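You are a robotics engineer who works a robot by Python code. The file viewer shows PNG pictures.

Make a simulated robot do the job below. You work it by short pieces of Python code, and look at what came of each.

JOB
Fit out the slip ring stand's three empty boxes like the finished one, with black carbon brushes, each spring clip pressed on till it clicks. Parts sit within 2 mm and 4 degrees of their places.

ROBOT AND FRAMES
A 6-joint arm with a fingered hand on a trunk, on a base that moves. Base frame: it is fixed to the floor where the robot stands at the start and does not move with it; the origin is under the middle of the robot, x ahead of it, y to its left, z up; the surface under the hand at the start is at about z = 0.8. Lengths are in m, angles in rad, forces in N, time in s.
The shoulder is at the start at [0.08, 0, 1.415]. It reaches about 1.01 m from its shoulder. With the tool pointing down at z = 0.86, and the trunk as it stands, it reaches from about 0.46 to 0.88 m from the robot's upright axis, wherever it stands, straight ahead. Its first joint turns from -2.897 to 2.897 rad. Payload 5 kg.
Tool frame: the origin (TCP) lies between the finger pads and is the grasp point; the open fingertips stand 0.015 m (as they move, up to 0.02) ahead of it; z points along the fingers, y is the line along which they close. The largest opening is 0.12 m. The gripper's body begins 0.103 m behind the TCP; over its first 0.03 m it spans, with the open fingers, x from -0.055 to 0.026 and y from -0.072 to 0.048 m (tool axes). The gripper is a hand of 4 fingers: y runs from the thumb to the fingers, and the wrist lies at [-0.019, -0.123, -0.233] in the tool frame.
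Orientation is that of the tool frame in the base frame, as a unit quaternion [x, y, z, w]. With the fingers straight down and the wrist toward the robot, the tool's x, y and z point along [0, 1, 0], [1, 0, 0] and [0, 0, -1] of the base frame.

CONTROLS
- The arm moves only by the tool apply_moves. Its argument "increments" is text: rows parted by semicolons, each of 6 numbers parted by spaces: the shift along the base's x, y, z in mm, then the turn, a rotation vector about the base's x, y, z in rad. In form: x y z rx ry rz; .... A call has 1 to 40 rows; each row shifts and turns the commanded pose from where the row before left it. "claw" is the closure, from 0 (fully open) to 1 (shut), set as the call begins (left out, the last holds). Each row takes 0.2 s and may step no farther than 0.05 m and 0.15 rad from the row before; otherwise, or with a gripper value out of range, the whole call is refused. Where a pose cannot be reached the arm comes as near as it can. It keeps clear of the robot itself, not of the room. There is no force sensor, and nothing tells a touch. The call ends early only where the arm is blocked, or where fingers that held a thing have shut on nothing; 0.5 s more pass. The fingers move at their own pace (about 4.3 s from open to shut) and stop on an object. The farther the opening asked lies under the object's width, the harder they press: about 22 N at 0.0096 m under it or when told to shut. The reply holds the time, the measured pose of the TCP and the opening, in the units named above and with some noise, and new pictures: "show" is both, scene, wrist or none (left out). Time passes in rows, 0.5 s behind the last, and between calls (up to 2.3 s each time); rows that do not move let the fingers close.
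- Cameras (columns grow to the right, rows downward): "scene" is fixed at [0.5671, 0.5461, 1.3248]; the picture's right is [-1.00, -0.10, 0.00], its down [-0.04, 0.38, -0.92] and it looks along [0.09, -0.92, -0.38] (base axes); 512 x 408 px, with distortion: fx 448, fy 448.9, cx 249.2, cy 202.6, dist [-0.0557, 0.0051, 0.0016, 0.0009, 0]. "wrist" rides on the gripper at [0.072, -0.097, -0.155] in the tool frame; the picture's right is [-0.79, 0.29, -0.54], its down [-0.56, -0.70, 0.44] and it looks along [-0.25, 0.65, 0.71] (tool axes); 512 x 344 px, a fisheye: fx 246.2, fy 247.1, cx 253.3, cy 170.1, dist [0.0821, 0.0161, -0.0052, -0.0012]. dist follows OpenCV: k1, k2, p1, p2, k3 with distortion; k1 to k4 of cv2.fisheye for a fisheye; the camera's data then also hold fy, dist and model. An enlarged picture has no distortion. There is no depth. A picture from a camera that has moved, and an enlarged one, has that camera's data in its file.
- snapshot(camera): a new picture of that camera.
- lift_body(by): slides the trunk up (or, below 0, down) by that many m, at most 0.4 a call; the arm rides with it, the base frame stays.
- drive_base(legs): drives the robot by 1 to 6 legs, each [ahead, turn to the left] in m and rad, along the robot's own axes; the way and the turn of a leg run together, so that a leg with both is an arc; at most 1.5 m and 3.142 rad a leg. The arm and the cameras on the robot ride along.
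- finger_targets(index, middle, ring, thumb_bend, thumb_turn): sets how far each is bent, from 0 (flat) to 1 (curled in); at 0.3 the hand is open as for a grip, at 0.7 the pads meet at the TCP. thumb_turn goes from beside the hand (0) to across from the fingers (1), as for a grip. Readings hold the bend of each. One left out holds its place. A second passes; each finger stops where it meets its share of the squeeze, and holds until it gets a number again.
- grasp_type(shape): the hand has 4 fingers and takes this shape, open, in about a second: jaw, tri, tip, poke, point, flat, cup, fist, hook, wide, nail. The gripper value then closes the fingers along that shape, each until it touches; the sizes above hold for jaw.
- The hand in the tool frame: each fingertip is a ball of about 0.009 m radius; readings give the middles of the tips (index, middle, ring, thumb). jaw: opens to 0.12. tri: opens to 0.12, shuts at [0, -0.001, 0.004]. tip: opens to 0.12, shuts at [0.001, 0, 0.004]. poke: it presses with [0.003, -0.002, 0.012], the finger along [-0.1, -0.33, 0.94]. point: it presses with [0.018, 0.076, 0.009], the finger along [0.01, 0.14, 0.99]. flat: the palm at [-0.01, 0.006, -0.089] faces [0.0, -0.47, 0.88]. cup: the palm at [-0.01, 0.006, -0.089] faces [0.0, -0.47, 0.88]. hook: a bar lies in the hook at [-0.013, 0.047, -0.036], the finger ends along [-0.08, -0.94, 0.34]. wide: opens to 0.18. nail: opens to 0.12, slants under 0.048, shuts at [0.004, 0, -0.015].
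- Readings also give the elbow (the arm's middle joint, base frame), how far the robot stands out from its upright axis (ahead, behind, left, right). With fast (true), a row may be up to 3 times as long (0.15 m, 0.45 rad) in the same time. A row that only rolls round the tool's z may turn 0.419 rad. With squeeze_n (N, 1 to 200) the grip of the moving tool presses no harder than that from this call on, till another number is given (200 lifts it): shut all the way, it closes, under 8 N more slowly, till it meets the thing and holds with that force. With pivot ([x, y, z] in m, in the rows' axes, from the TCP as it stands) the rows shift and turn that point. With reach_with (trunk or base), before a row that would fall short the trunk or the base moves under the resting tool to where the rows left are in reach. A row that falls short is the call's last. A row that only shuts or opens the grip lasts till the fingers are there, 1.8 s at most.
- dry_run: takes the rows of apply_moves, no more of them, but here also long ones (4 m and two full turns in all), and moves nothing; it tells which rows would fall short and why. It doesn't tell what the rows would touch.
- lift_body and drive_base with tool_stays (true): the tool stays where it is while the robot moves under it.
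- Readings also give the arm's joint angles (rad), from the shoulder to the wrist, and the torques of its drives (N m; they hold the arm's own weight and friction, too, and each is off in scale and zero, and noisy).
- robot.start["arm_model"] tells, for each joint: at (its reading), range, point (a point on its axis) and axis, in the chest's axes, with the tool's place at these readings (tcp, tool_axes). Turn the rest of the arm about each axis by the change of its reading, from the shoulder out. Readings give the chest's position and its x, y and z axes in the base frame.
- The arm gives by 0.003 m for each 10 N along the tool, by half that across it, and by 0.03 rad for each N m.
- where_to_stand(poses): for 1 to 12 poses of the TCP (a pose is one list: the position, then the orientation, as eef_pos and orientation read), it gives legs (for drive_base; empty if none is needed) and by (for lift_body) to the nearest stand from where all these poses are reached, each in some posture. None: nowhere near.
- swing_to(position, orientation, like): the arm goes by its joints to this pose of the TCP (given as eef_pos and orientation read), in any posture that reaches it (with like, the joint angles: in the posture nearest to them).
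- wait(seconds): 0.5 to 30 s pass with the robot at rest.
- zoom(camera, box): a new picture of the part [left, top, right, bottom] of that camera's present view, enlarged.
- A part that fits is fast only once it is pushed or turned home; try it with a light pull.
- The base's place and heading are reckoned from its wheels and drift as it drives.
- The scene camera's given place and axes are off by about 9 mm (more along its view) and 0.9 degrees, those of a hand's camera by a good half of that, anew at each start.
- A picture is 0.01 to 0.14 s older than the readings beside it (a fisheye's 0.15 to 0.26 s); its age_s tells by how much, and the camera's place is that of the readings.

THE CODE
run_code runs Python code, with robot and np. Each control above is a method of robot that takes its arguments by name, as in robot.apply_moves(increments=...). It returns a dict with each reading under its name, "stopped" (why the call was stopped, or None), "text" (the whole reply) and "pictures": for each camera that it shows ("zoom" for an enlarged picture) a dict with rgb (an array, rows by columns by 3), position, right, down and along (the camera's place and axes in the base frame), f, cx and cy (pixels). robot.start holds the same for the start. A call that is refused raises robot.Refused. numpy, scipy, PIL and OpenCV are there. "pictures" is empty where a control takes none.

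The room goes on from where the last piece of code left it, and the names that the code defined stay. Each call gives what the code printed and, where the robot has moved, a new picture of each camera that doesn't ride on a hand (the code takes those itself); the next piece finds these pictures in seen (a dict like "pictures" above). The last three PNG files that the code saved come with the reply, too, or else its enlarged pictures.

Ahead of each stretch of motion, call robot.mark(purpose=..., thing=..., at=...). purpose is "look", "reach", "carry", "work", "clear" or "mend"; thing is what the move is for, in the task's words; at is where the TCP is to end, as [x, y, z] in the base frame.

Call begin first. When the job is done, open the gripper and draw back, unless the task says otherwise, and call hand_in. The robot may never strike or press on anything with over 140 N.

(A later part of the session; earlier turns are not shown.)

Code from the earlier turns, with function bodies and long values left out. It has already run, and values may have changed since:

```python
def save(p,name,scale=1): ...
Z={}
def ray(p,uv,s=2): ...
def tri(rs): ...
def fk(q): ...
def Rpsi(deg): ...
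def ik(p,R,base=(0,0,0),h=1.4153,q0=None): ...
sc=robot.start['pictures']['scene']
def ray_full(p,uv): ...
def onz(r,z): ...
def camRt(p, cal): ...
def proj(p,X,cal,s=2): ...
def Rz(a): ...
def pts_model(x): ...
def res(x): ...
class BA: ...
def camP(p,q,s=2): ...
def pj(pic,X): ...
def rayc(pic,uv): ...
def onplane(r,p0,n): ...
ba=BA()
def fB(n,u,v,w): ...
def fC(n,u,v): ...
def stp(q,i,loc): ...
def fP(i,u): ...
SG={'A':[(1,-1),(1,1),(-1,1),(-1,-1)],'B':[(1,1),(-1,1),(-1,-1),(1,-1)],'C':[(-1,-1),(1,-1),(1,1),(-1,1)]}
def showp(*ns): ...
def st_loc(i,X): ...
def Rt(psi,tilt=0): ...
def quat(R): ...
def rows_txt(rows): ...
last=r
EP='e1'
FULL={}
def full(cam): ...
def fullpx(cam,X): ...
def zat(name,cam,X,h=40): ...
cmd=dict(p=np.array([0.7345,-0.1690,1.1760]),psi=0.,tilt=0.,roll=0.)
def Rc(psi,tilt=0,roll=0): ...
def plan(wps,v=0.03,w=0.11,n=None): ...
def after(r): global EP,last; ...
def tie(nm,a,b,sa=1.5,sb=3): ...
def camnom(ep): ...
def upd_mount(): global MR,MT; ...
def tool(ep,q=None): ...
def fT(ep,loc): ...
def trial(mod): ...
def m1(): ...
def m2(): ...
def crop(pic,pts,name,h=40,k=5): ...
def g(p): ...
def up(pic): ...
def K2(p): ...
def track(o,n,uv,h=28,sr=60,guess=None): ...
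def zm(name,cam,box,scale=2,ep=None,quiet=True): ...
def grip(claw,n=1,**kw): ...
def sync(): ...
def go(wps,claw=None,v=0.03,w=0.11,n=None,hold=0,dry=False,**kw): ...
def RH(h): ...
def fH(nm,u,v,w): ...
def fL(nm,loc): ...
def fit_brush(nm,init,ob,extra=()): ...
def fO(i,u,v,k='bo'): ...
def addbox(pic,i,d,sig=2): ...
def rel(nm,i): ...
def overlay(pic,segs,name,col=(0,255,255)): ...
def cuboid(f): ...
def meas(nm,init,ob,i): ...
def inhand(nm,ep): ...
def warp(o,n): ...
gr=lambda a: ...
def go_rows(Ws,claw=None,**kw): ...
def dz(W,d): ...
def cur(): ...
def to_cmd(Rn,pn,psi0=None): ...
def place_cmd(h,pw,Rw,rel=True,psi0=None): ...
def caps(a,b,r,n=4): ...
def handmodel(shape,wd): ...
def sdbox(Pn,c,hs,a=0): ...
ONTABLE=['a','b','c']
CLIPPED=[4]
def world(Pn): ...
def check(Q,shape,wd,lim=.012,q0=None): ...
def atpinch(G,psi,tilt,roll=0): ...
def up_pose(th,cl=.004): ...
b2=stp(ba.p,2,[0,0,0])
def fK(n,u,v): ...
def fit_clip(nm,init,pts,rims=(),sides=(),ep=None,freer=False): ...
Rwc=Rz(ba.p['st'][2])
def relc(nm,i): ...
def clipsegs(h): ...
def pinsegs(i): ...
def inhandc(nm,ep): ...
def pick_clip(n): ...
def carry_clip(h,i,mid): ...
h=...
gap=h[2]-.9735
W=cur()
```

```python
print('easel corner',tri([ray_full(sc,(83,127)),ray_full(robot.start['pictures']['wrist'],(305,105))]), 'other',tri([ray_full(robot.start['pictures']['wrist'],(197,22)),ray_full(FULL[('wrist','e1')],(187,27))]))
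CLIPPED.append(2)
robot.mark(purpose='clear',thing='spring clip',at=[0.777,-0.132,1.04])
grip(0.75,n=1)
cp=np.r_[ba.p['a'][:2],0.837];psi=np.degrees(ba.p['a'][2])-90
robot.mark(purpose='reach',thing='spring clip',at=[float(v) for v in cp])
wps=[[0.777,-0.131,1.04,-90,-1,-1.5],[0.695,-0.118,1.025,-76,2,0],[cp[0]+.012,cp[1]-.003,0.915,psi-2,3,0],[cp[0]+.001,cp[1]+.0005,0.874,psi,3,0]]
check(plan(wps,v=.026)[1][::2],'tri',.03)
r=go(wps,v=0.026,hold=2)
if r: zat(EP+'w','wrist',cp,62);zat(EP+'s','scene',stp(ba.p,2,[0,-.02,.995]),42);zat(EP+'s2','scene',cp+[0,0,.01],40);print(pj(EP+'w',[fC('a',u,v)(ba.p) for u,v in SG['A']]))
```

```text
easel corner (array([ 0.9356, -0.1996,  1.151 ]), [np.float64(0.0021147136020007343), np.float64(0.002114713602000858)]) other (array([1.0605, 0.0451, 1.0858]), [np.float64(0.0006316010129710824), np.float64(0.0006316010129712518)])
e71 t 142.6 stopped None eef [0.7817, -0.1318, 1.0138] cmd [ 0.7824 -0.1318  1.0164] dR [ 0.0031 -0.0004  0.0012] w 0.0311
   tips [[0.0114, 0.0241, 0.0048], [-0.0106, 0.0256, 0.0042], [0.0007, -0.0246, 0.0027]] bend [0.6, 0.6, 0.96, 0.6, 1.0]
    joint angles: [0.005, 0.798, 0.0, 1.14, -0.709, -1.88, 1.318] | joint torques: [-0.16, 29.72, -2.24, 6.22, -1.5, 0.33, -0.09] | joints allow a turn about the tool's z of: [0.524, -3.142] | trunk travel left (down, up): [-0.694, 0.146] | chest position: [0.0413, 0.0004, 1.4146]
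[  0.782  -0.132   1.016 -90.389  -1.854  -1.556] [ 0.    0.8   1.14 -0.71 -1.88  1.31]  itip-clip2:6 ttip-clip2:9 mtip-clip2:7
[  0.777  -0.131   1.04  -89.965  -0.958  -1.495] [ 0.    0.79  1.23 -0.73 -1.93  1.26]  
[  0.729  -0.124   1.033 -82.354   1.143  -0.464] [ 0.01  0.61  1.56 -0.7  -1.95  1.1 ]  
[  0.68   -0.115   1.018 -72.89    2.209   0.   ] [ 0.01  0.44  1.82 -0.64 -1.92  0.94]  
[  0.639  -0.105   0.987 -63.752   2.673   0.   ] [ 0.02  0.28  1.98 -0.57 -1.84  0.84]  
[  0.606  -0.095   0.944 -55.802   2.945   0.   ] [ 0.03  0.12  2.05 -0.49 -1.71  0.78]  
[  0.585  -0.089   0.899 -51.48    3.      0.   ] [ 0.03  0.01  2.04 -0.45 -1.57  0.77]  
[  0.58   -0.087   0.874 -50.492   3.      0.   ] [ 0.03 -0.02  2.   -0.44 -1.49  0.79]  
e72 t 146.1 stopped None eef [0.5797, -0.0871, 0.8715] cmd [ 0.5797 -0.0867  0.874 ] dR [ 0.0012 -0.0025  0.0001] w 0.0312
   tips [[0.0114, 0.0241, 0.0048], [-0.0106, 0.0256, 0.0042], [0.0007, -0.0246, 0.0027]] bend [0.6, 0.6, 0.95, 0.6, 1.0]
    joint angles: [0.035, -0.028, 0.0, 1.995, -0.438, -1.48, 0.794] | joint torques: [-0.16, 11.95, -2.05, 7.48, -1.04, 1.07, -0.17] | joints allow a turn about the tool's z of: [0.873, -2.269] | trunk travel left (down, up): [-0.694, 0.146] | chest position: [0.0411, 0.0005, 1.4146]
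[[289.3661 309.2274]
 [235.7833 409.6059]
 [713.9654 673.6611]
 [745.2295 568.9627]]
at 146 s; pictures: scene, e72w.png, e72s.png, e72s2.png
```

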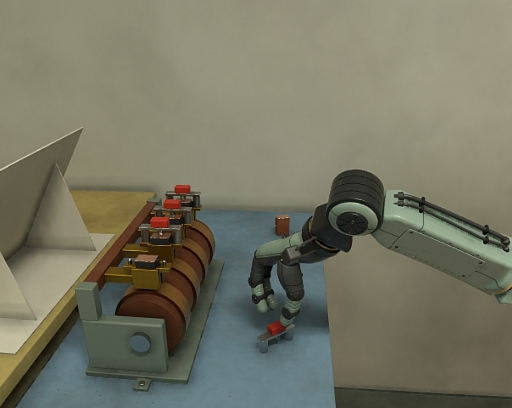

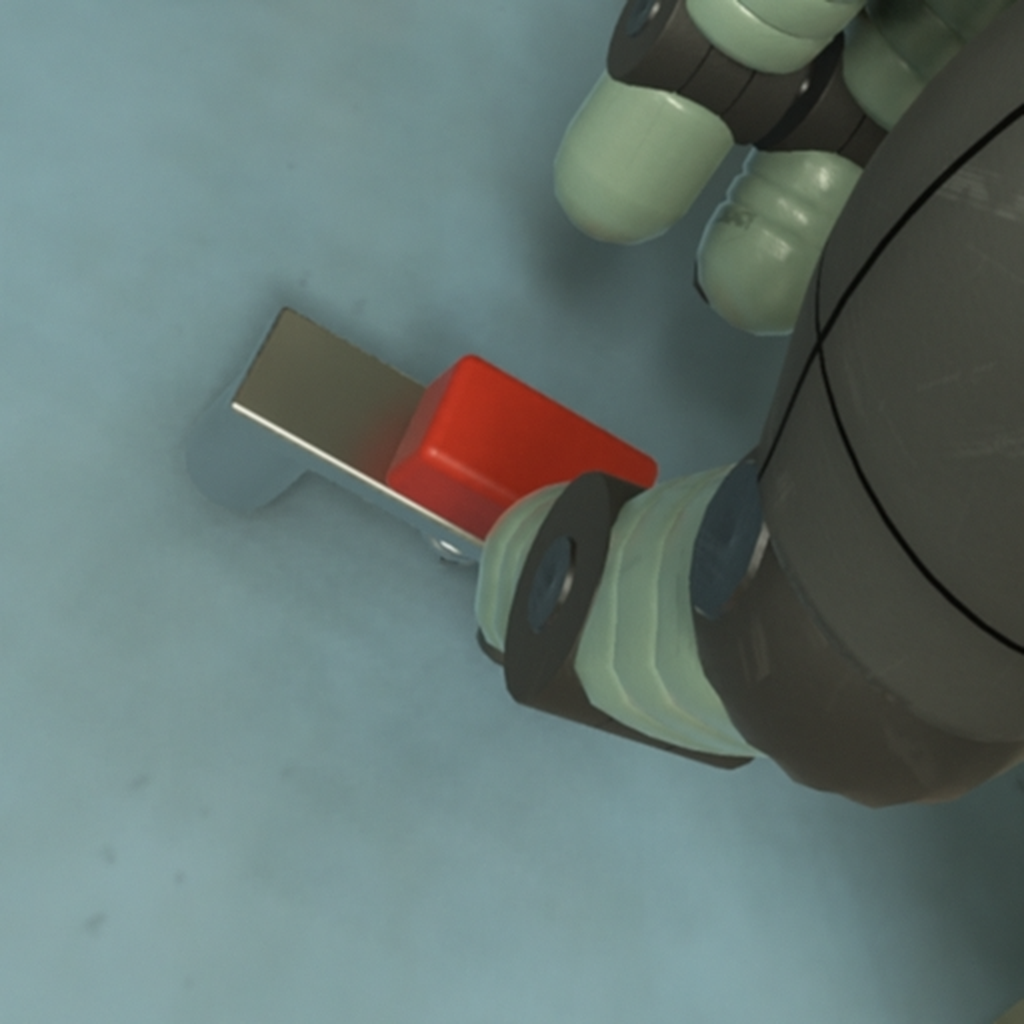

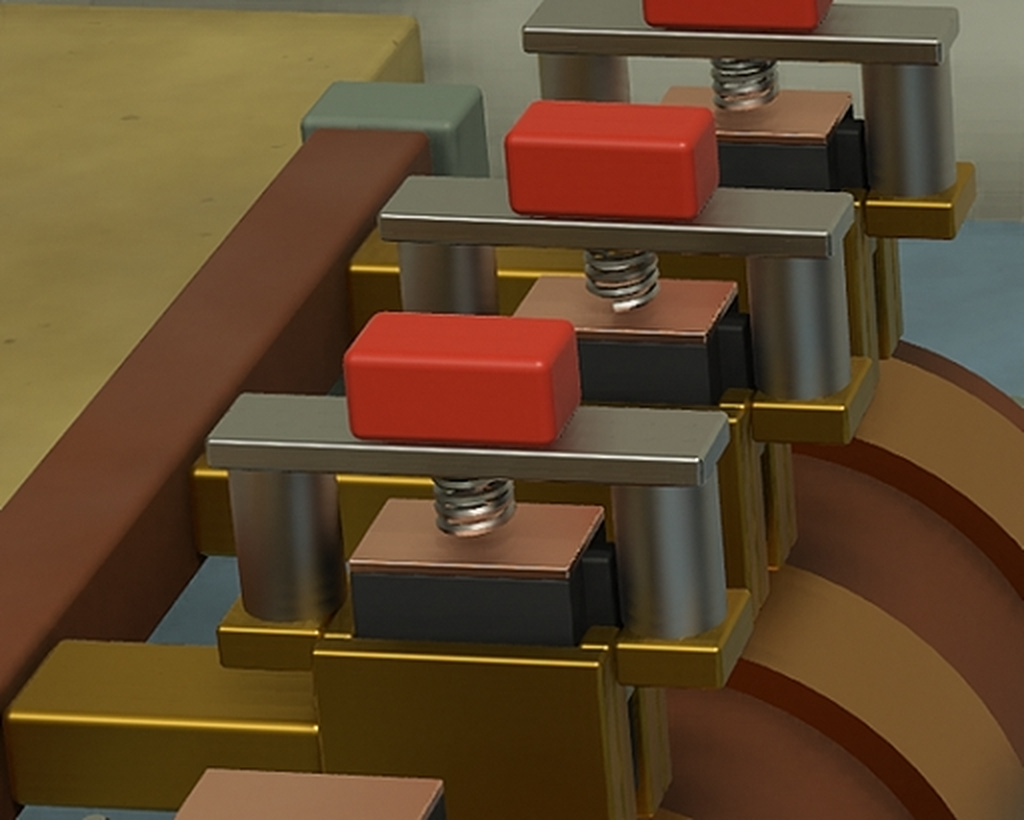

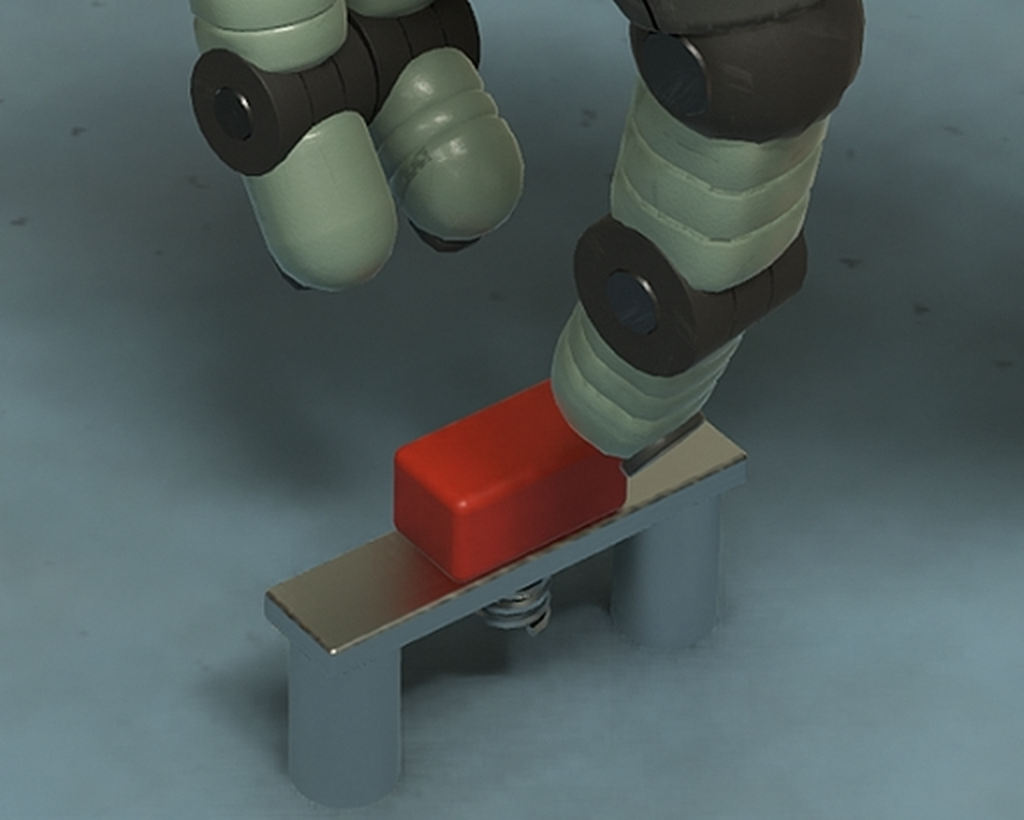

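```python
for s_,uv in [((1,-1),(285,305)),((1,1),(231,405))]: ba.add('e72w',uv,fC('a',*s_),1.5,'a')
for s_,uv in [((1,-1),(469,353)),((1,1),(427,452)),((-1,-1),(658,465))]: ba.add('e72w',uv,fK('a',*s_),3,'a')
for s_,uv in zip(SG['A'],[(266,592),(333,652),(747,455)]): ba.add('e72s2',uv,fC('a',*s_),1.5,'a')
for s_,uv in zip(SG['A'],[(396,451),(462,503)]): ba.add('e72s2',uv,fK('a',*s_),3,'a')
ft=last['fingertips']
for i,uv in [(0,(334,229)),(1,(457,175))]: ba.add('e72s2',uv,fT('e72',ft[i]),7,'tip')
tie('tIP72',('e72s2',(631,303)),('e72w',(549,584)))
ba.solve(free=['a','e72','tIP72'],sel=lambda o:Z[o[0]]['ep']=='e72');showp('a','e72')
pick_clip('a')
```

```text
rms 0.4595876430179976
a [ 0.5786 -0.087   0.6889] [0.0001 0.0002 0.0038]
e72 [-0.0003 -0.0002 -0.0001 -0.0003  0.0014 -0.0005] [0.0003 0.0003 0.0004 0.0012 0.0014 0.0014]
[-0.0009 -0.0004 -0.0343] 0.16097233701898261
e73 t 147.4 stopped None eef [0.5782, -0.0873, 0.8365] cmd [ 0.5788 -0.0871  0.8397] dR [ 0.0004 -0.0007  0.0062] w 0.0312
   tips [[0.0114, 0.0241, 0.0048], [-0.0106, 0.0256, 0.0042], [0.0007, -0.0246, 0.0027]] bend [0.6, 0.6, 0.95, 0.6, 1.0]
    joint angles: [0.038, -0.049, 0.0, 1.916, -0.438, -1.386, 0.826] | joint torques: [-0.61, 11.21, -1.99, 7.64, -1.09, 1.25, -0.09] | joints allow a turn about the tool's z of: [1.047, -2.618] | trunk travel left (down, up): [-0.694, 0.146] | chest position: [0.0411, 0.0005, 1.4146]
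e74 t 149.3 stopped None eef [0.5784, -0.0872, 0.8368] cmd [ 0.5788 -0.0871  0.8397] dR [ 0.0003 -0.0008  0.0081] w 0.0116
   tips [[0.0124, 0.0148, 0.0051], [-0.0118, 0.014, 0.0054], [0.0001, -0.0157, 0.0025]] bend [0.66, 0.67, 0.99, 0.66, 1.0]
    joint angles: [0.038, -0.051, 0.0, 1.916, -0.438, -1.384, 0.827] | joint torques: [-0.06, 11.4, -1.83, 7.44, -1.0, 1.03, -0.07] | joints allow a turn about the tool's z of: [1.047, -2.618] | trunk travel left (down, up): [-0.694, 0.146] | chest position: [0.0411, 0.0005, 1.4146]
at 149 s; pictures: scene, e74w.png, e74s.png
```

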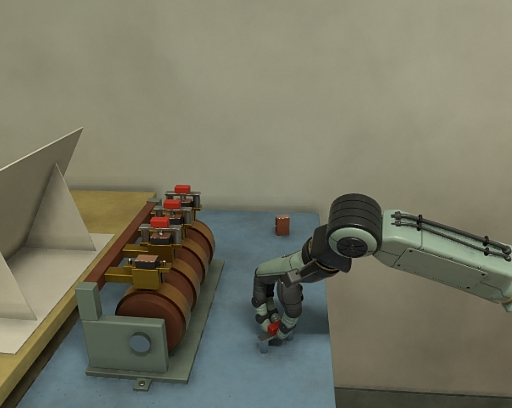

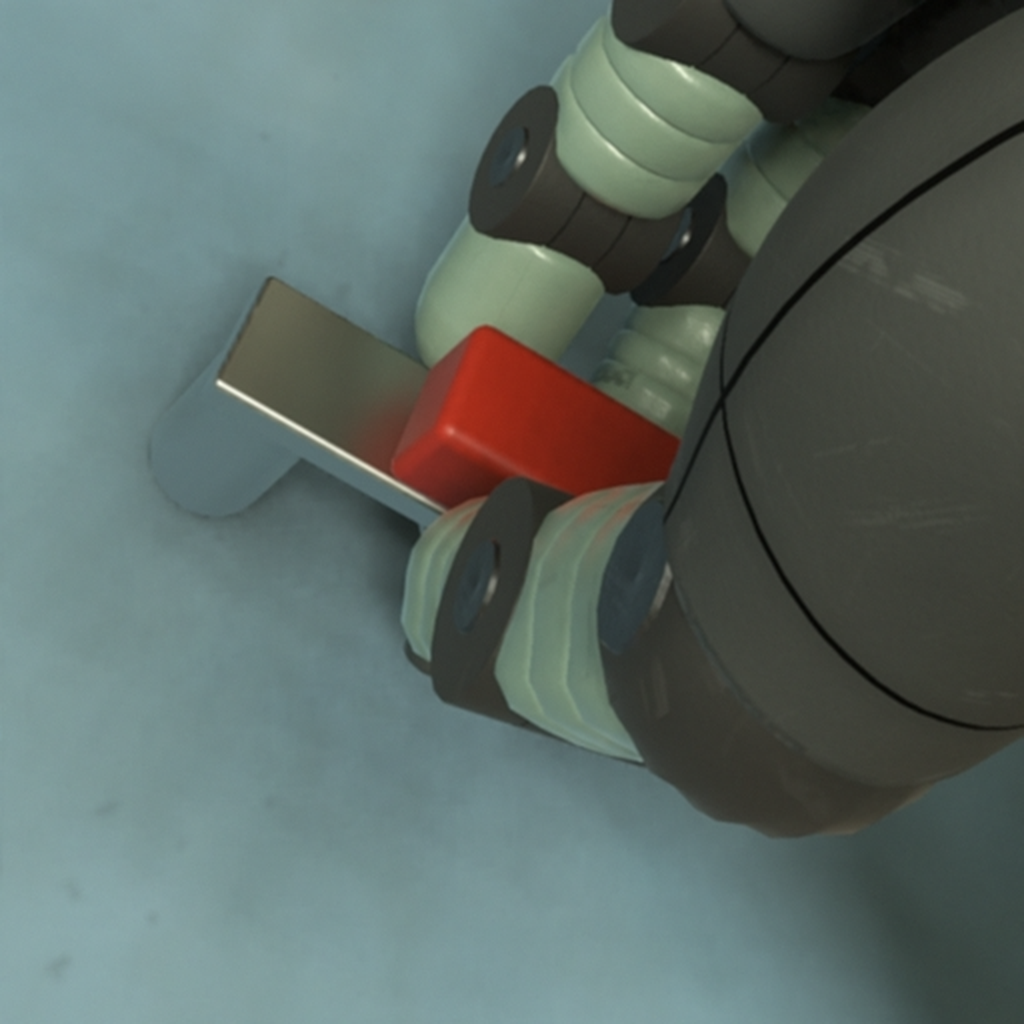

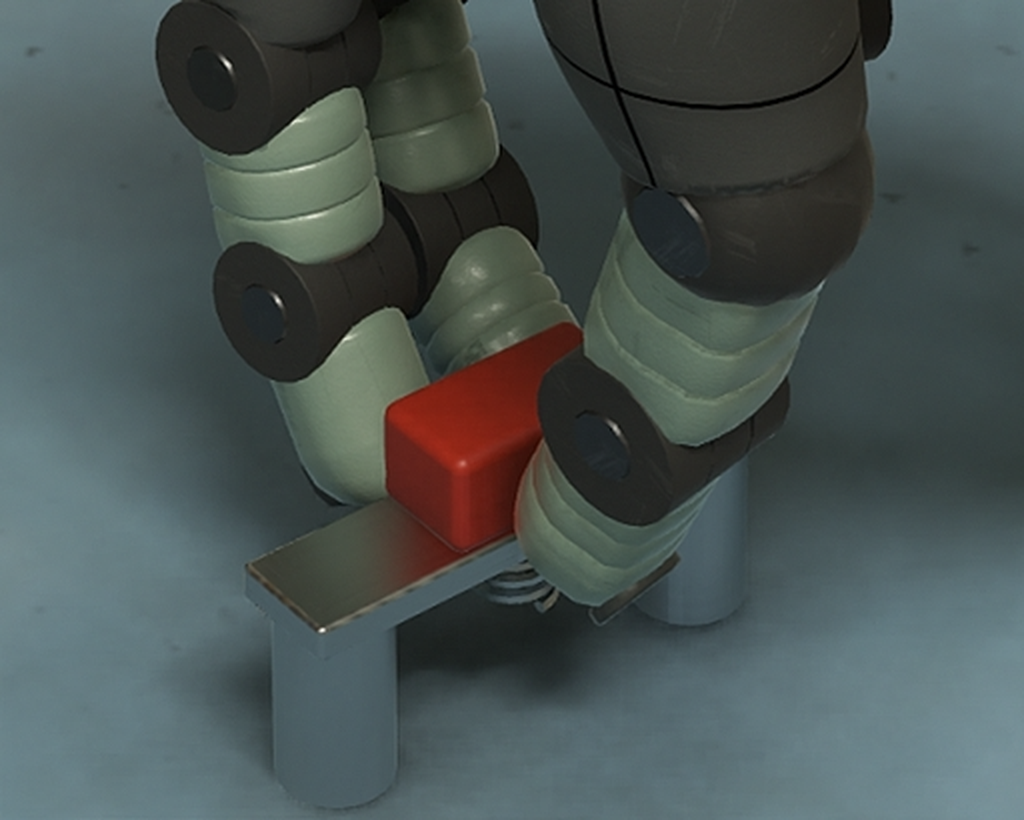

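```python
h=fit_clip('K74',[.5786,-.087,.8006,0,0,.69],[('e74w',('p',1,-1),(271,275)),('e74w',('p',1,1),(216,383)),('e74w',('k',1,-1),(484,323)),('e74w',('k',1,1),(443,430)),
 ('e74s',('p',1,-1),(246,565)),('e74s',('p',1,1),(321,631)),('e74s',('k',1,-1),(387,406)),('e74s',('k',1,1),(460,464)),('e74s',('k',-1,-1),(565,320))],
 rims=[('e74w',1,(149,453)),('e74w',1,(170,499)),('e74w',1,(215,517)),('e74s',1,(336,808)),('e74s',-1,(690,626))],
 sides=[('e74w',1,(278,479)),('e74w',1,(195,380)),('e74s',1,(273,700)),('e74s',1,(397,700)),('e74s',-1,(748,530))])
ONTABLE.remove('a')
carry_clip(h,1,[[0.625,-0.075,0.965,-58,4,0],[0.70,-0.062,1.031,-72,5,-1.5]])
```

```text
K74 [ 0.578  -0.0877  0.7993] [ 2.0508 -0.3224 40.3884] sd [0.1345 0.8289 0.7211] [0.3449 0.2056 0.2554] r 0.0076 rms 0.6201328898620329 max 1.4907191450361832 28
[  0.7844  -0.0514   1.0298 -91.8335   2.6839  -1.9601]
[  0.579  -0.087   0.84  -50.331   3.      0.   ] [ 0.04 -0.05  1.92 -0.44 -1.4   0.83]  
[  0.58   -0.086   0.861 -50.331   3.      0.   ] [ 0.03 -0.03  1.97 -0.44 -1.46  0.8 ]  
[  0.59   -0.082   0.903 -51.535   3.178   0.   ] [ 0.02  0.03  2.04 -0.45 -1.58  0.79]  
[  0.61   -0.078   0.942 -55.247   3.683   0.   ] [-0.01  0.12  2.04 -0.49 -1.7   0.81]  
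[  0.634  -0.073   0.977 -59.567   4.171  -0.077] [-0.03  0.23  2.02 -0.54 -1.8   0.85]  
[  0.665  -0.068   1.012 -64.993   4.721  -0.808] [-0.07  0.35  1.94 -0.61 -1.88  0.91]  
[  0.701  -0.062   1.031 -72.214   4.998  -1.51 ] [-0.1   0.47  1.8  -0.69 -1.93  1.03]  
[  0.744  -0.055   1.037 -86.646   3.43   -1.868] [-0.12  0.65  1.48 -0.76 -1.99  1.28]  
[  0.778  -0.052   1.034 -91.833   2.684  -1.96 ] [-0.13  0.78  1.24 -0.75 -1.97  1.42]  
e75 t 153.9 stopped None eef [0.7831, -0.0512, 1.0264] cmd [ 0.7844 -0.0514  1.0298] dR [ 0.0007 -0.0036  0.0073] w 0.0117
   tips [[0.0101, 0.0137, 0.0052], [-0.0112, 0.0143, 0.0039], [-0.0012, -0.0162, 0.0023]] bend [0.67, 0.67, 1.0, 0.66, 1.0]
    joint angles: [-0.126, 0.778, 0.0, 1.208, -0.738, -1.943, 1.442] | joint torques: [-0.38, 29.58, -2.15, 5.9, -1.55, 0.41, -0.09] | joints allow a turn about the tool's z of: [0.175, -3.491] | trunk travel left (down, up): [-0.694, 0.146] | chest position: [0.0412, 0.0005, 1.4146]
at 154 s; pictures: scene, e75w.png, e75s.png
```

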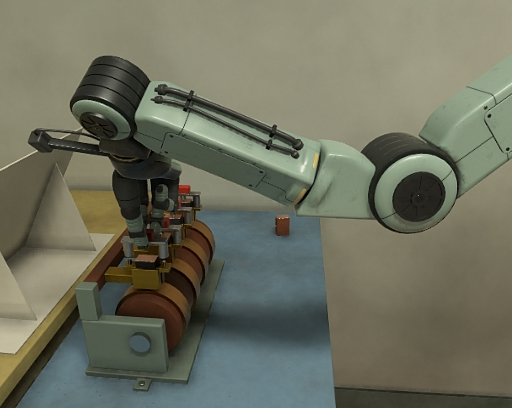

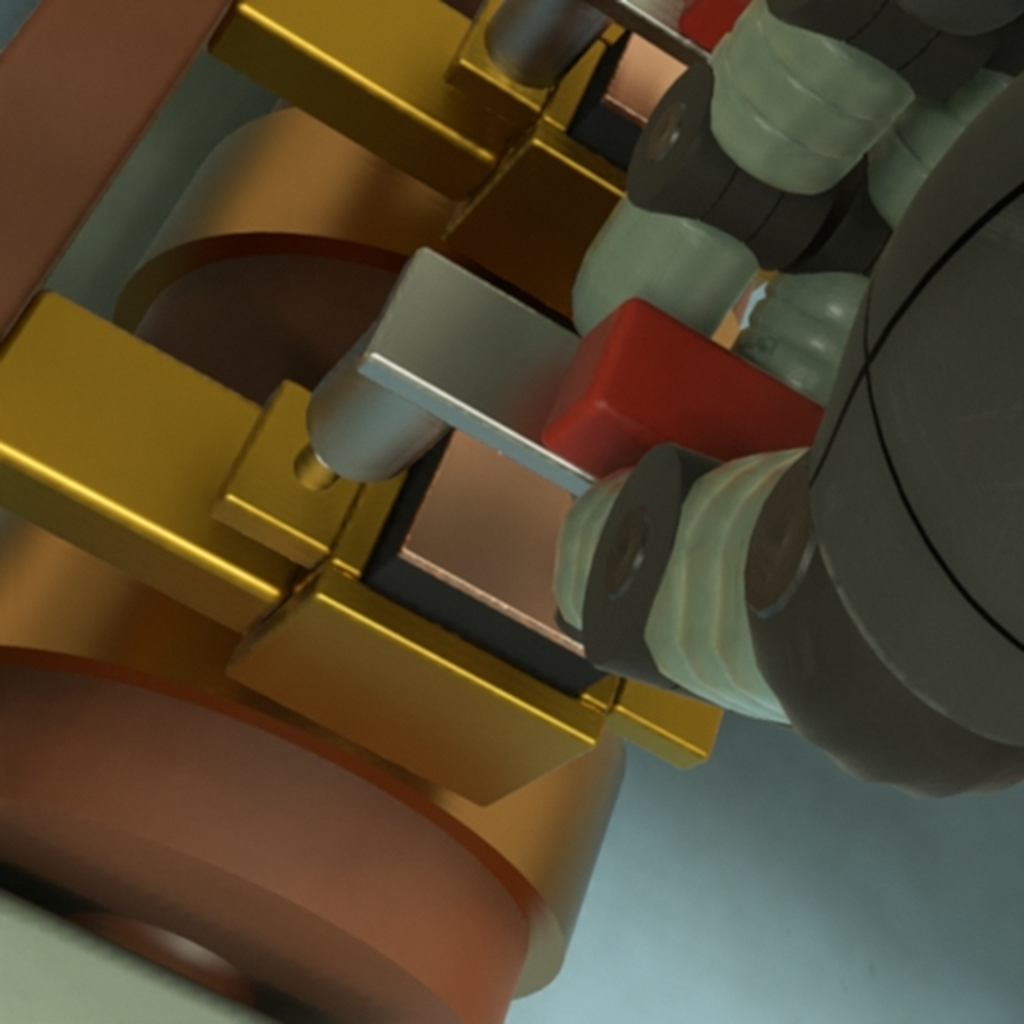

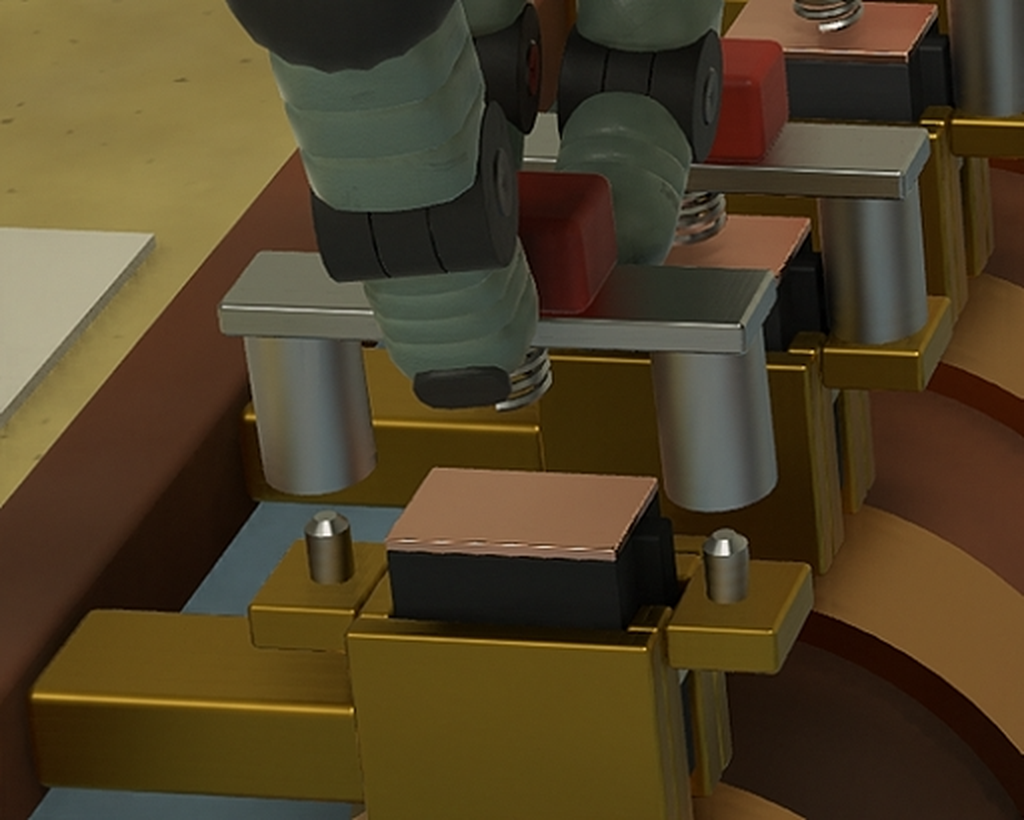

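```python
b1=stp(ba.p,1,[0,0,0])
addbox('e75w',1,{('bo',1,1):(317,595),('bo',-1,1):(592,745),('bb',1,1):(225,671),('bb',-1,1):(485,807),('ear',1,1):(226,495),('ear',-1,1):(707,758)})
h=fit_clip('K75',np.r_[b1[:2],.989,0,0,-.02],[('e75w',('p',1,-1),(422,245)),('e75w',('p',1,1),(369,353)),('e75w',('k',1,-1),(636,296)),('e75w',('k',1,1),(597,403)),
 ('e75s',('p',1,-1),(257,251)),('e75s',('p',1,1),(218,305)),('e75s',('p',-1,1),(741,324)),('e75s',('p',-1,-1),(775,271)),('e75s',('k',-1,-1),(607,177)),('e75s',('k',-1,1),(579,221))],
 rims=[('e75w',1,(306,418)),('e75w',1,(327,463)),('e75w',1,(372,482)),('e75s',1,(317,495)),('e75s',-1,(722,512))],
 sides=[('e75w',1,(430,448)),('e75w',1,(344,356)),('e75s',1,(253,400)),('e75s',1,(368,400)),('e75s',-1,(659,420)),('e75s',-1,(772,420))]);relc('K75',1)
W=place_cmd(h,stp(ba.p,1,[-.0003,-.0002,0.985]),Rwc);print(W,cur())
assert np.abs(W[:2]-cmd['p'][:2]).max()<.003
go_rows([dz(W,.001),W,dz(W,-.0015),dz(W,-.0035),dz(W,-.0055),dz(W,-.0055),dz(W,-.0055)])
zat(EP+'w','wrist',b1+[.008,0,.995],60);zat(EP+'s','scene',b1+[0,0,1.0],44)
```

```text
K75 [ 0.7836 -0.0526  0.9904] [-0.9649  0.0767 -0.7723] sd [0.1269 0.2626 0.189 ] [0.3703 0.2017 0.325 ] r 0.0076 rms 0.8277275839563075 max 2.1770787428685856 24
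K75 rel box 1 [ -0.1917   0.1819 990.3797] [-0.9649  0.0767  0.4666] legs [array([ 27.81,   0.41, 990.34]), array([-28.19,  -0.05, 990.42])]
[  0.7842  -0.0524   1.0244 -92.3023   2.7427  -0.9939] [  0.7844  -0.0514   1.0298 -91.8335   2.6839  -1.9601]
e76 t 155.4 stopped None eef [0.7833, -0.0528, 1.015] cmd [ 0.7842 -0.0524  1.0189] dR [ 0.0021 -0.0004  0.0078] w 0.0117
   tips [[0.0101, 0.0137, 0.0052], [-0.0112, 0.0143, 0.0039], [-0.0012, -0.0162, 0.0023]] bend [0.67, 0.67, 1.0, 0.66, 1.0]
    joint angles: [-0.117, 0.775, 0.0, 1.19, -0.714, -1.932, 1.463] | joint torques: [-0.33, 30.41, -1.96, 6.42, -1.56, 0.37, -0.14] | joints allow a turn about the tool's z of: [0.175, -3.491] | trunk travel left (down, up): [-0.694, 0.146] | chest position: [0.0412, 0.0005, 1.4146]
at 155 s; pictures: scene, e76w.png, e76s.png
```

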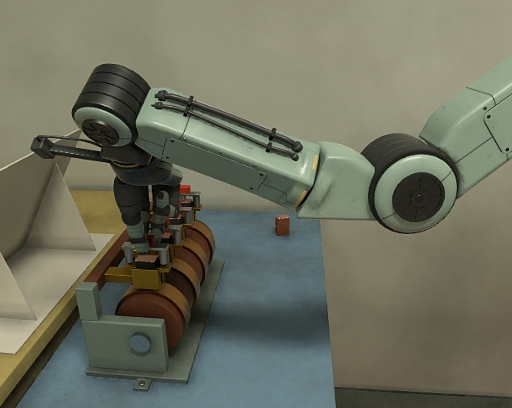

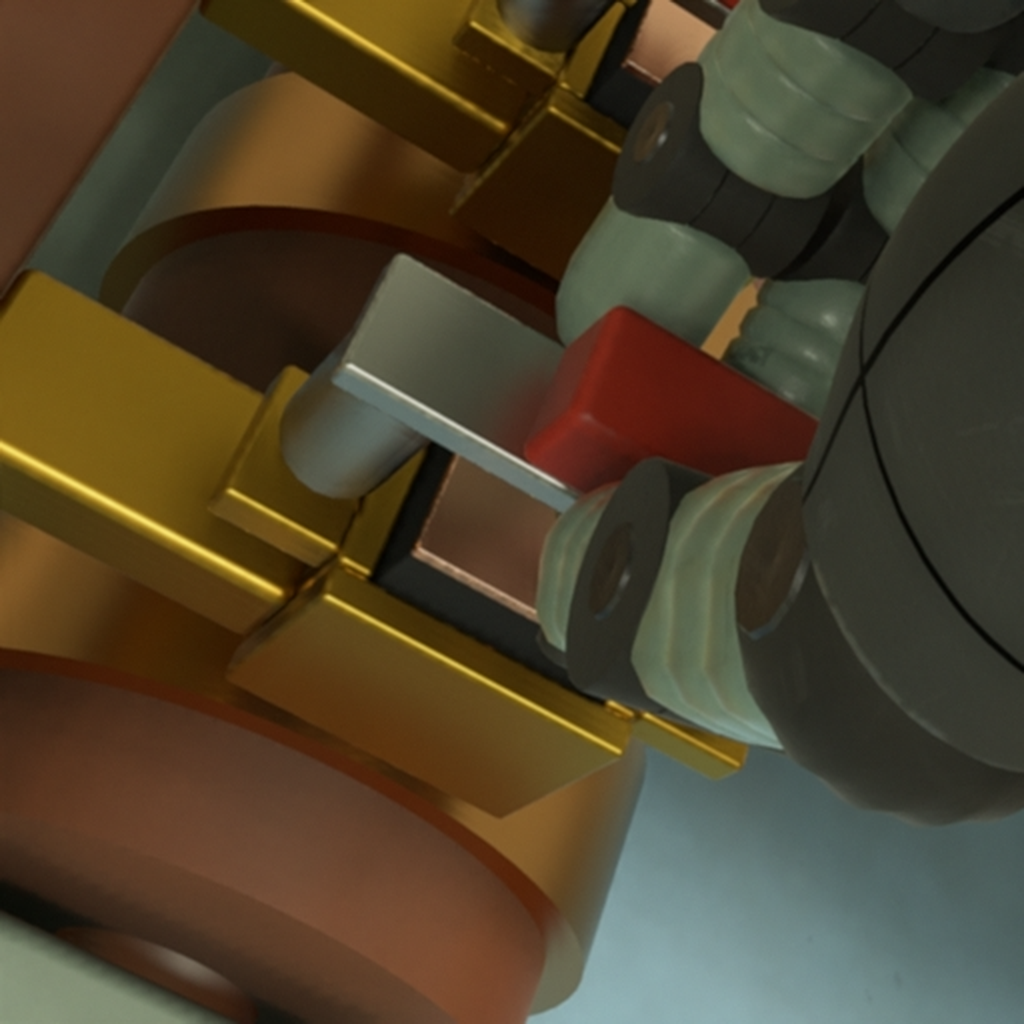

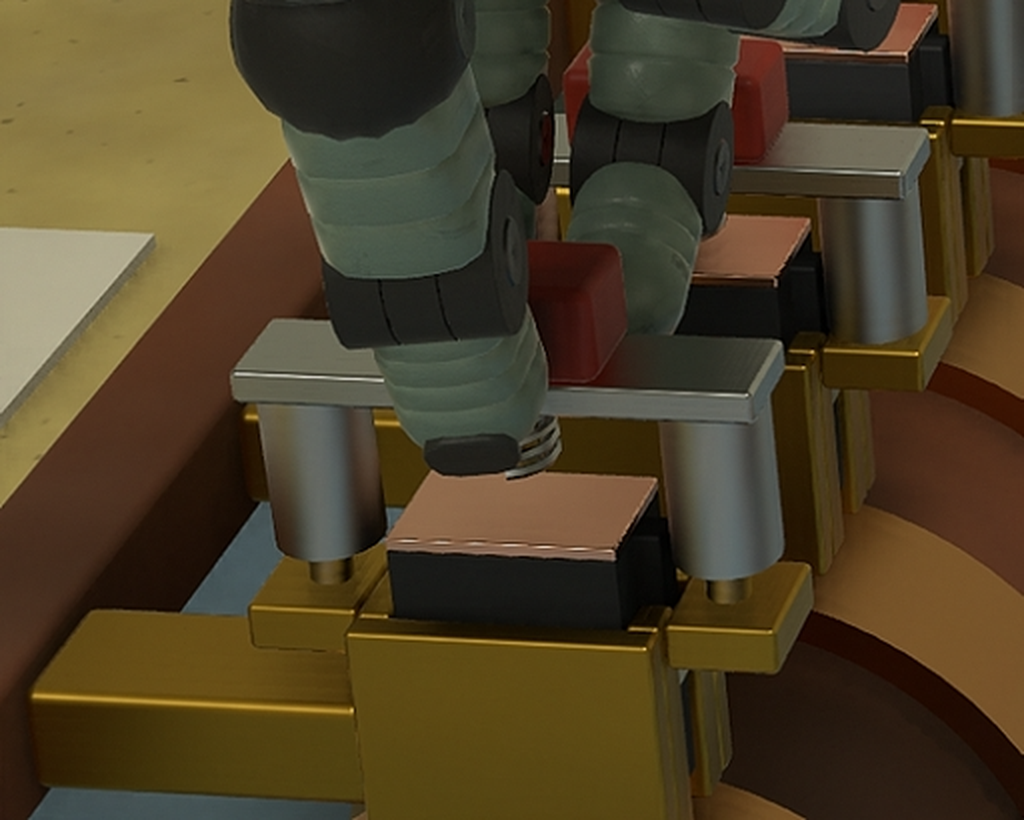

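```python
addbox('e76w',1,{('bo',1,1):(325,594),('bo',-1,1):(620,754),('bb',1,1):(226,678),('bb',-1,1):(500,819),('ear',1,1):(228,488),('ear',-1,1):(740,767)})
h=fit_clip('K76',np.r_[b1[:2],.98,0,0,-.02],[('e76w',('p',1,-1),(400,253)),('e76w',('p',1,1),(344,365)),('e76w',('k',1,-1),(621,305)),('e76w',('k',1,1),(581,415)),
 ('e76s',('p',1,-1),(271,319)),('e76s',('p',1,1),(231,373)),('e76s',('p',-1,1),(751,393)),('e76s',('p',-1,-1),(783,340)),('e76s',('k',-1,-1),(618,246)),('e76s',('k',-1,1),(590,290))],
 rims=[('e76w',1,(279,434)),('e76w',1,(301,480)),('e76w',1,(345,499)),('e76s',1,(329,562)),('e76s',-1,(728,580))],
 sides=[('e76w',1,(405,463)),('e76w',1,(319,368)),('e76s',1,(266,470)),('e76s',1,(380,470)),('e76s',-1,(666,470)),('e76s',-1,(779,490))]);relc('K76',1)
robot.mark(purpose='work',thing='spring clip',at=[float(b1[0]),float(b1[1]),1.008])
W=cur();W[:2]+=0.7*(b1[:2]+[0,-.0002]-h[:2]);gap=h[2]-.9735
go_rows([dz(W,-d) for d in (.002,.004,gap+.0005,gap+.003,gap+.006,gap+.009,gap+.009)],claw=1.0,squeeze_n=20)
zat(EP+'w','wrist',b1+[.008,0,.99],60);zat(EP+'s','scene',b1+[0,0,1.0],44)
```

```text
K76 [ 0.7839 -0.0538  0.979 ] [ 0.2869  0.0609 -0.6969] sd [0.1238 0.2506 0.1906] [0.3565 0.2016 0.3065] r 0.0076 rms 0.8010645490651618 max 1.989777667350282 24
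K76 rel box 1 [  0.0771  -1.0382 979.0025] [0.2869 0.0609 0.5421] legs [array([ 28.08,  -0.77, 978.97]), array([-27.92,  -1.3 , 979.03])]
e77 t 156.9 stopped None eef [0.7833, -0.0528, 1.0088] cmd [ 0.7841 -0.0518  1.0044] dR [-0.002  -0.0084  0.0058] w 0.0116
   tips [[0.0115, 0.0134, 0.0051], [-0.0125, 0.0148, 0.0046], [-0.0012, -0.0162, 0.0023]] bend [0.67, 0.67, 1.0, 0.66, 1.0]
    joint angles: [-0.119, 0.77, 0.0, 1.173, -0.71, -1.911, 1.485] | joint torques: [-1.46, 21.32, -2.41, 2.02, 0.35, -0.15, -0.28] | joints allow a turn about the tool's z of: [0.349, -3.491] | trunk travel left (down, up): [-0.694, 0.146] | chest position: [0.0391, -0.0005, 1.4156]
at 157 s; pictures: scene, e77w.png, e77s.png
```

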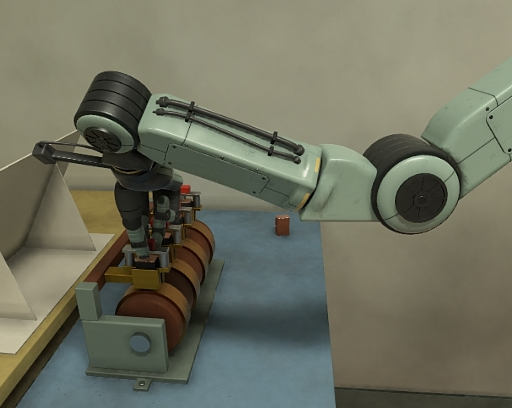

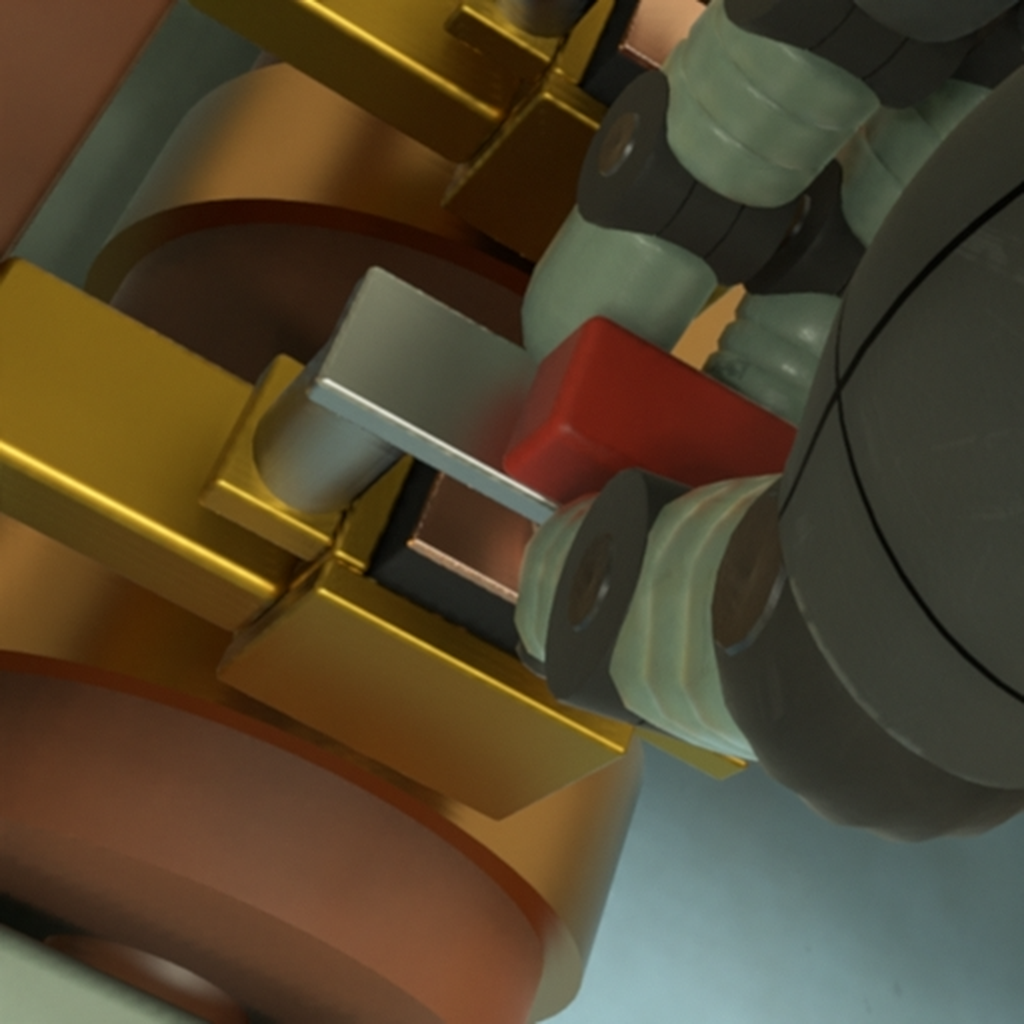

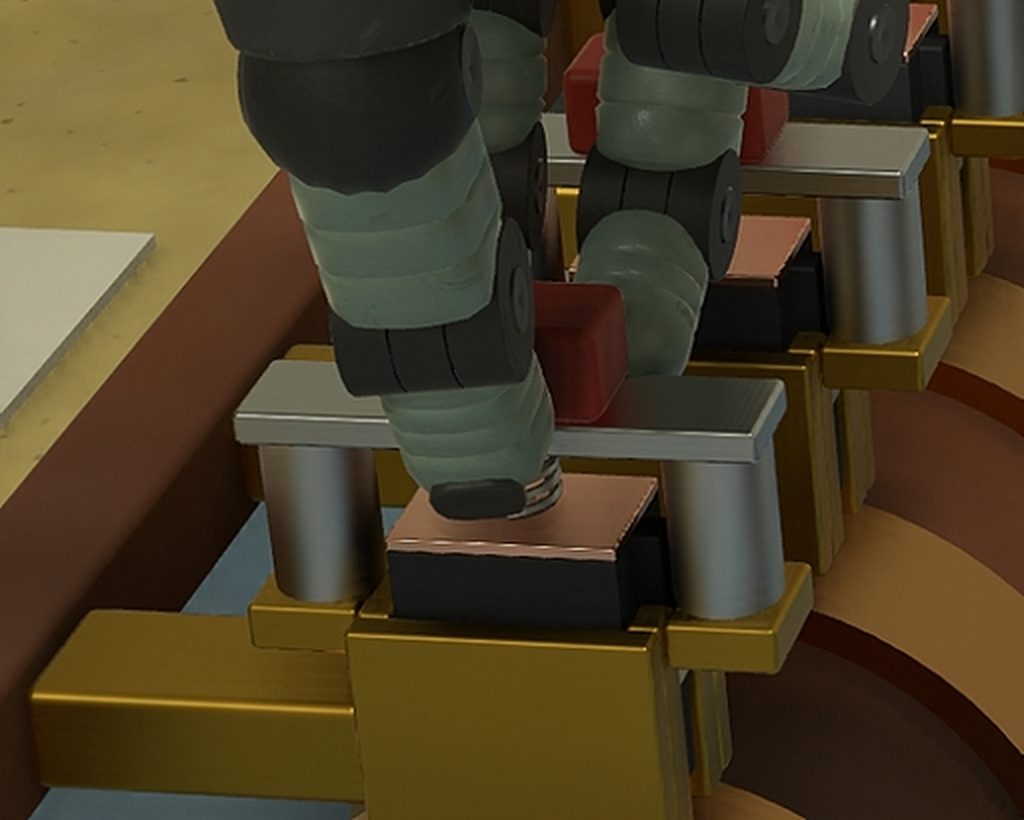

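```python
W=cur()
go_rows([dz(W,d) for d in (.005,.009,.011,.0125,.0125)])
zat(EP+'s','scene',b1+[0,0,1.0],44)
for uv in [(244,418),(744,437)]: print(track('e77s',EP+'s',uv,h=14,sr=30)[0]-uv)
```

```text
e78 t 158.0 stopped None eef [0.7842, -0.0523, 1.0098] cmd [ 0.7841 -0.0518  1.0169] dR [0.0002 0.0036 0.0077] w 0.0113
   tips [[0.0115, 0.0134, 0.0051], [-0.0125, 0.0148, 0.0046], [-0.0012, -0.0162, 0.0023]] bend [0.67, 0.67, 1.0, 0.66, 1.0]
    joint angles: [-0.117, 0.771, 0.0, 1.182, -0.712, -1.925, 1.471] | joint torques: [-1.55, 36.48, -1.77, 9.54, -2.46, 1.21, 0.06] | joints allow a turn about the tool's z of: [0.175, -3.491] | trunk travel left (down, up): [-0.694, 0.146] | chest position: [0.0411, -0.001, 1.415]
[-0.091  -0.0372]
[-0.0156 -0.0857]
at 158 s; pictures: scene, e78s.png
```

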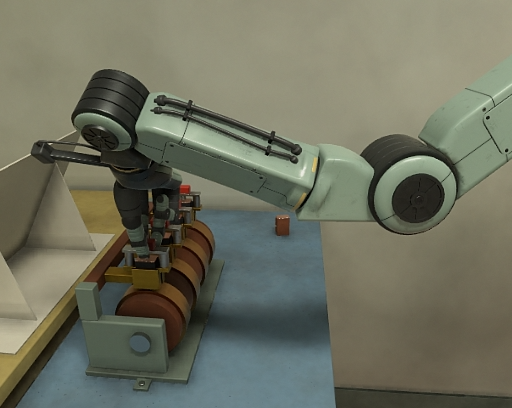

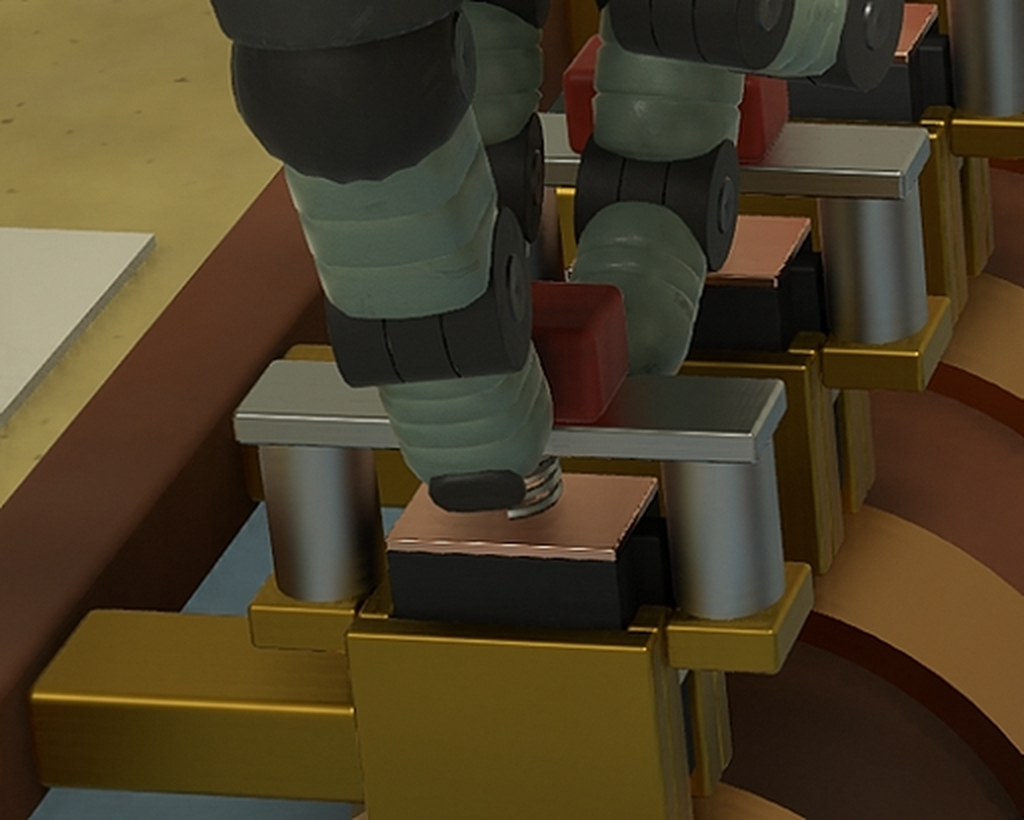

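```python
CLIPPED.append(1)
robot.mark(purpose='clear',thing='spring clip',at=[0.66,-0.13,1.12])
grip(0.75,n=1)
wps=[[0.782,-0.052,1.042,-88,4,-2],[0.735,-0.08,1.075,-58,4,-2],[0.66,-0.13,1.12,-25,0,0]]
check(plan(wps,v=.018)[1],'tri',.045)
r=go(wps,v=0.018,claw=0.0,hold=5)
if r:
    zat('f1','scene',stp(ba.p,1,[0,-.04,.99]),54);zat('f2','scene',stp(ba.p,3,[0,-.03,.99]),42);zat('f3','wrist',stp(ba.p,2,[0,0,.985]),72)
```

```text
e79 t 159.7 stopped None eef [0.7833, -0.0528, 1.0148] cmd [ 0.7841 -0.0518  1.0169] dR [0.0022 0.0015 0.0058] w 0.0326
   tips [[0.0117, 0.0241, 0.0036], [-0.0126, 0.0243, 0.0046], [0.0004, -0.0252, 0.004]] bend [0.6, 0.6, 0.95, 0.59, 1.0]
    joint angles: [-0.117, 0.775, 0.0, 1.187, -0.714, -1.929, 1.468] | joint torques: [-0.11, 29.0, -2.55, 6.22, -1.4, 0.27, -0.2] | joints allow a turn about the tool's z of: [0.175, -3.491] | trunk travel left (down, up): [-0.694, 0.146] | chest position: [0.0407, -0.0, 1.4153]
[  0.784  -0.052   1.017 -92.302   2.743  -0.994] [-0.12  0.78  1.18 -0.72 -1.94  1.47]  
[  0.784  -0.052   1.024 -91.488   3.128  -1.302] [-0.12  0.77  1.21 -0.73 -1.94  1.45]  
[  0.783  -0.052   1.036 -89.525   3.825  -1.86 ] [-0.12  0.76  1.27 -0.74 -1.94  1.4 ]  
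[  0.78   -0.053   1.048 -85.517   4.     -2.   ] [-0.12  0.74  1.35 -0.74 -1.94  1.31]  
[  0.773  -0.057   1.055 -79.935   4.     -2.   ] [-0.11  0.7   1.45 -0.73 -1.92  1.19]  
[  0.762  -0.063   1.061 -73.347   4.     -2.   ] [-0.09  0.65  1.57 -0.69 -1.9   1.05]  
[  0.75   -0.07    1.067 -66.405   4.     -2.   ] [-0.06  0.6   1.68 -0.64 -1.88  0.92]  
[  0.738  -0.078   1.073 -59.763   4.     -2.   ] [-0.03  0.56  1.78 -0.58 -1.86  0.79]  
[  0.727  -0.085   1.08  -53.76    3.913  -1.956] [ 0.    0.54  1.86 -0.52 -1.86  0.67]  
[  0.715  -0.093   1.088 -47.864   3.525  -1.762] [ 0.04  0.52  1.93 -0.45 -1.87  0.55]  
[  0.702  -0.101   1.096 -42.037   2.88   -1.44 ] [ 0.08  0.5   1.99 -0.37 -1.89  0.44]  
[  0.689  -0.11    1.103 -36.282   2.039  -1.019] [ 0.13  0.5   2.04 -0.29 -1.91  0.33]  
[  0.675  -0.12    1.112 -30.602   1.059  -0.529] [ 0.17  0.5   2.09 -0.22 -1.95  0.22]  
[  0.665  -0.127   1.117 -26.858   0.358  -0.179] [ 0.21  0.5   2.11 -0.17 -1.98  0.15]  
[  0.66  -0.13   1.12 -25.    -0.     0.  ] [ 0.22  0.5   2.13 -0.14 -1.99  0.11]  
e80 t 163.7 stopped None eef [0.6594, -0.1301, 1.1178] cmd [ 0.66 -0.13  1.12] dR [-0.0005  0.0044  0.0016] w 0.1139
   tips [[0.0103, 0.0635, 0.0064], [-0.0111, 0.0697, 0.0054], [0.0006, -0.0704, 0.0027]] bend [0.32, 0.3, 0.95, 0.34, 0.97]
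    joint angles: [0.225, 0.496, 0.0, 2.124, -0.138, -1.984, 0.113] | joint torques: [-0.72, 21.73, -2.2, 4.13, -0.18, 1.4, -0.11] | joints allow a turn about the tool's z of: [0.175, -0.698] | trunk travel left (down, up): [-0.694, 0.146] | chest position: [0.0407, -0.0001, 1.4153]
at 164 s; pictures: scene, f1.png, f2.png, f3.png
```

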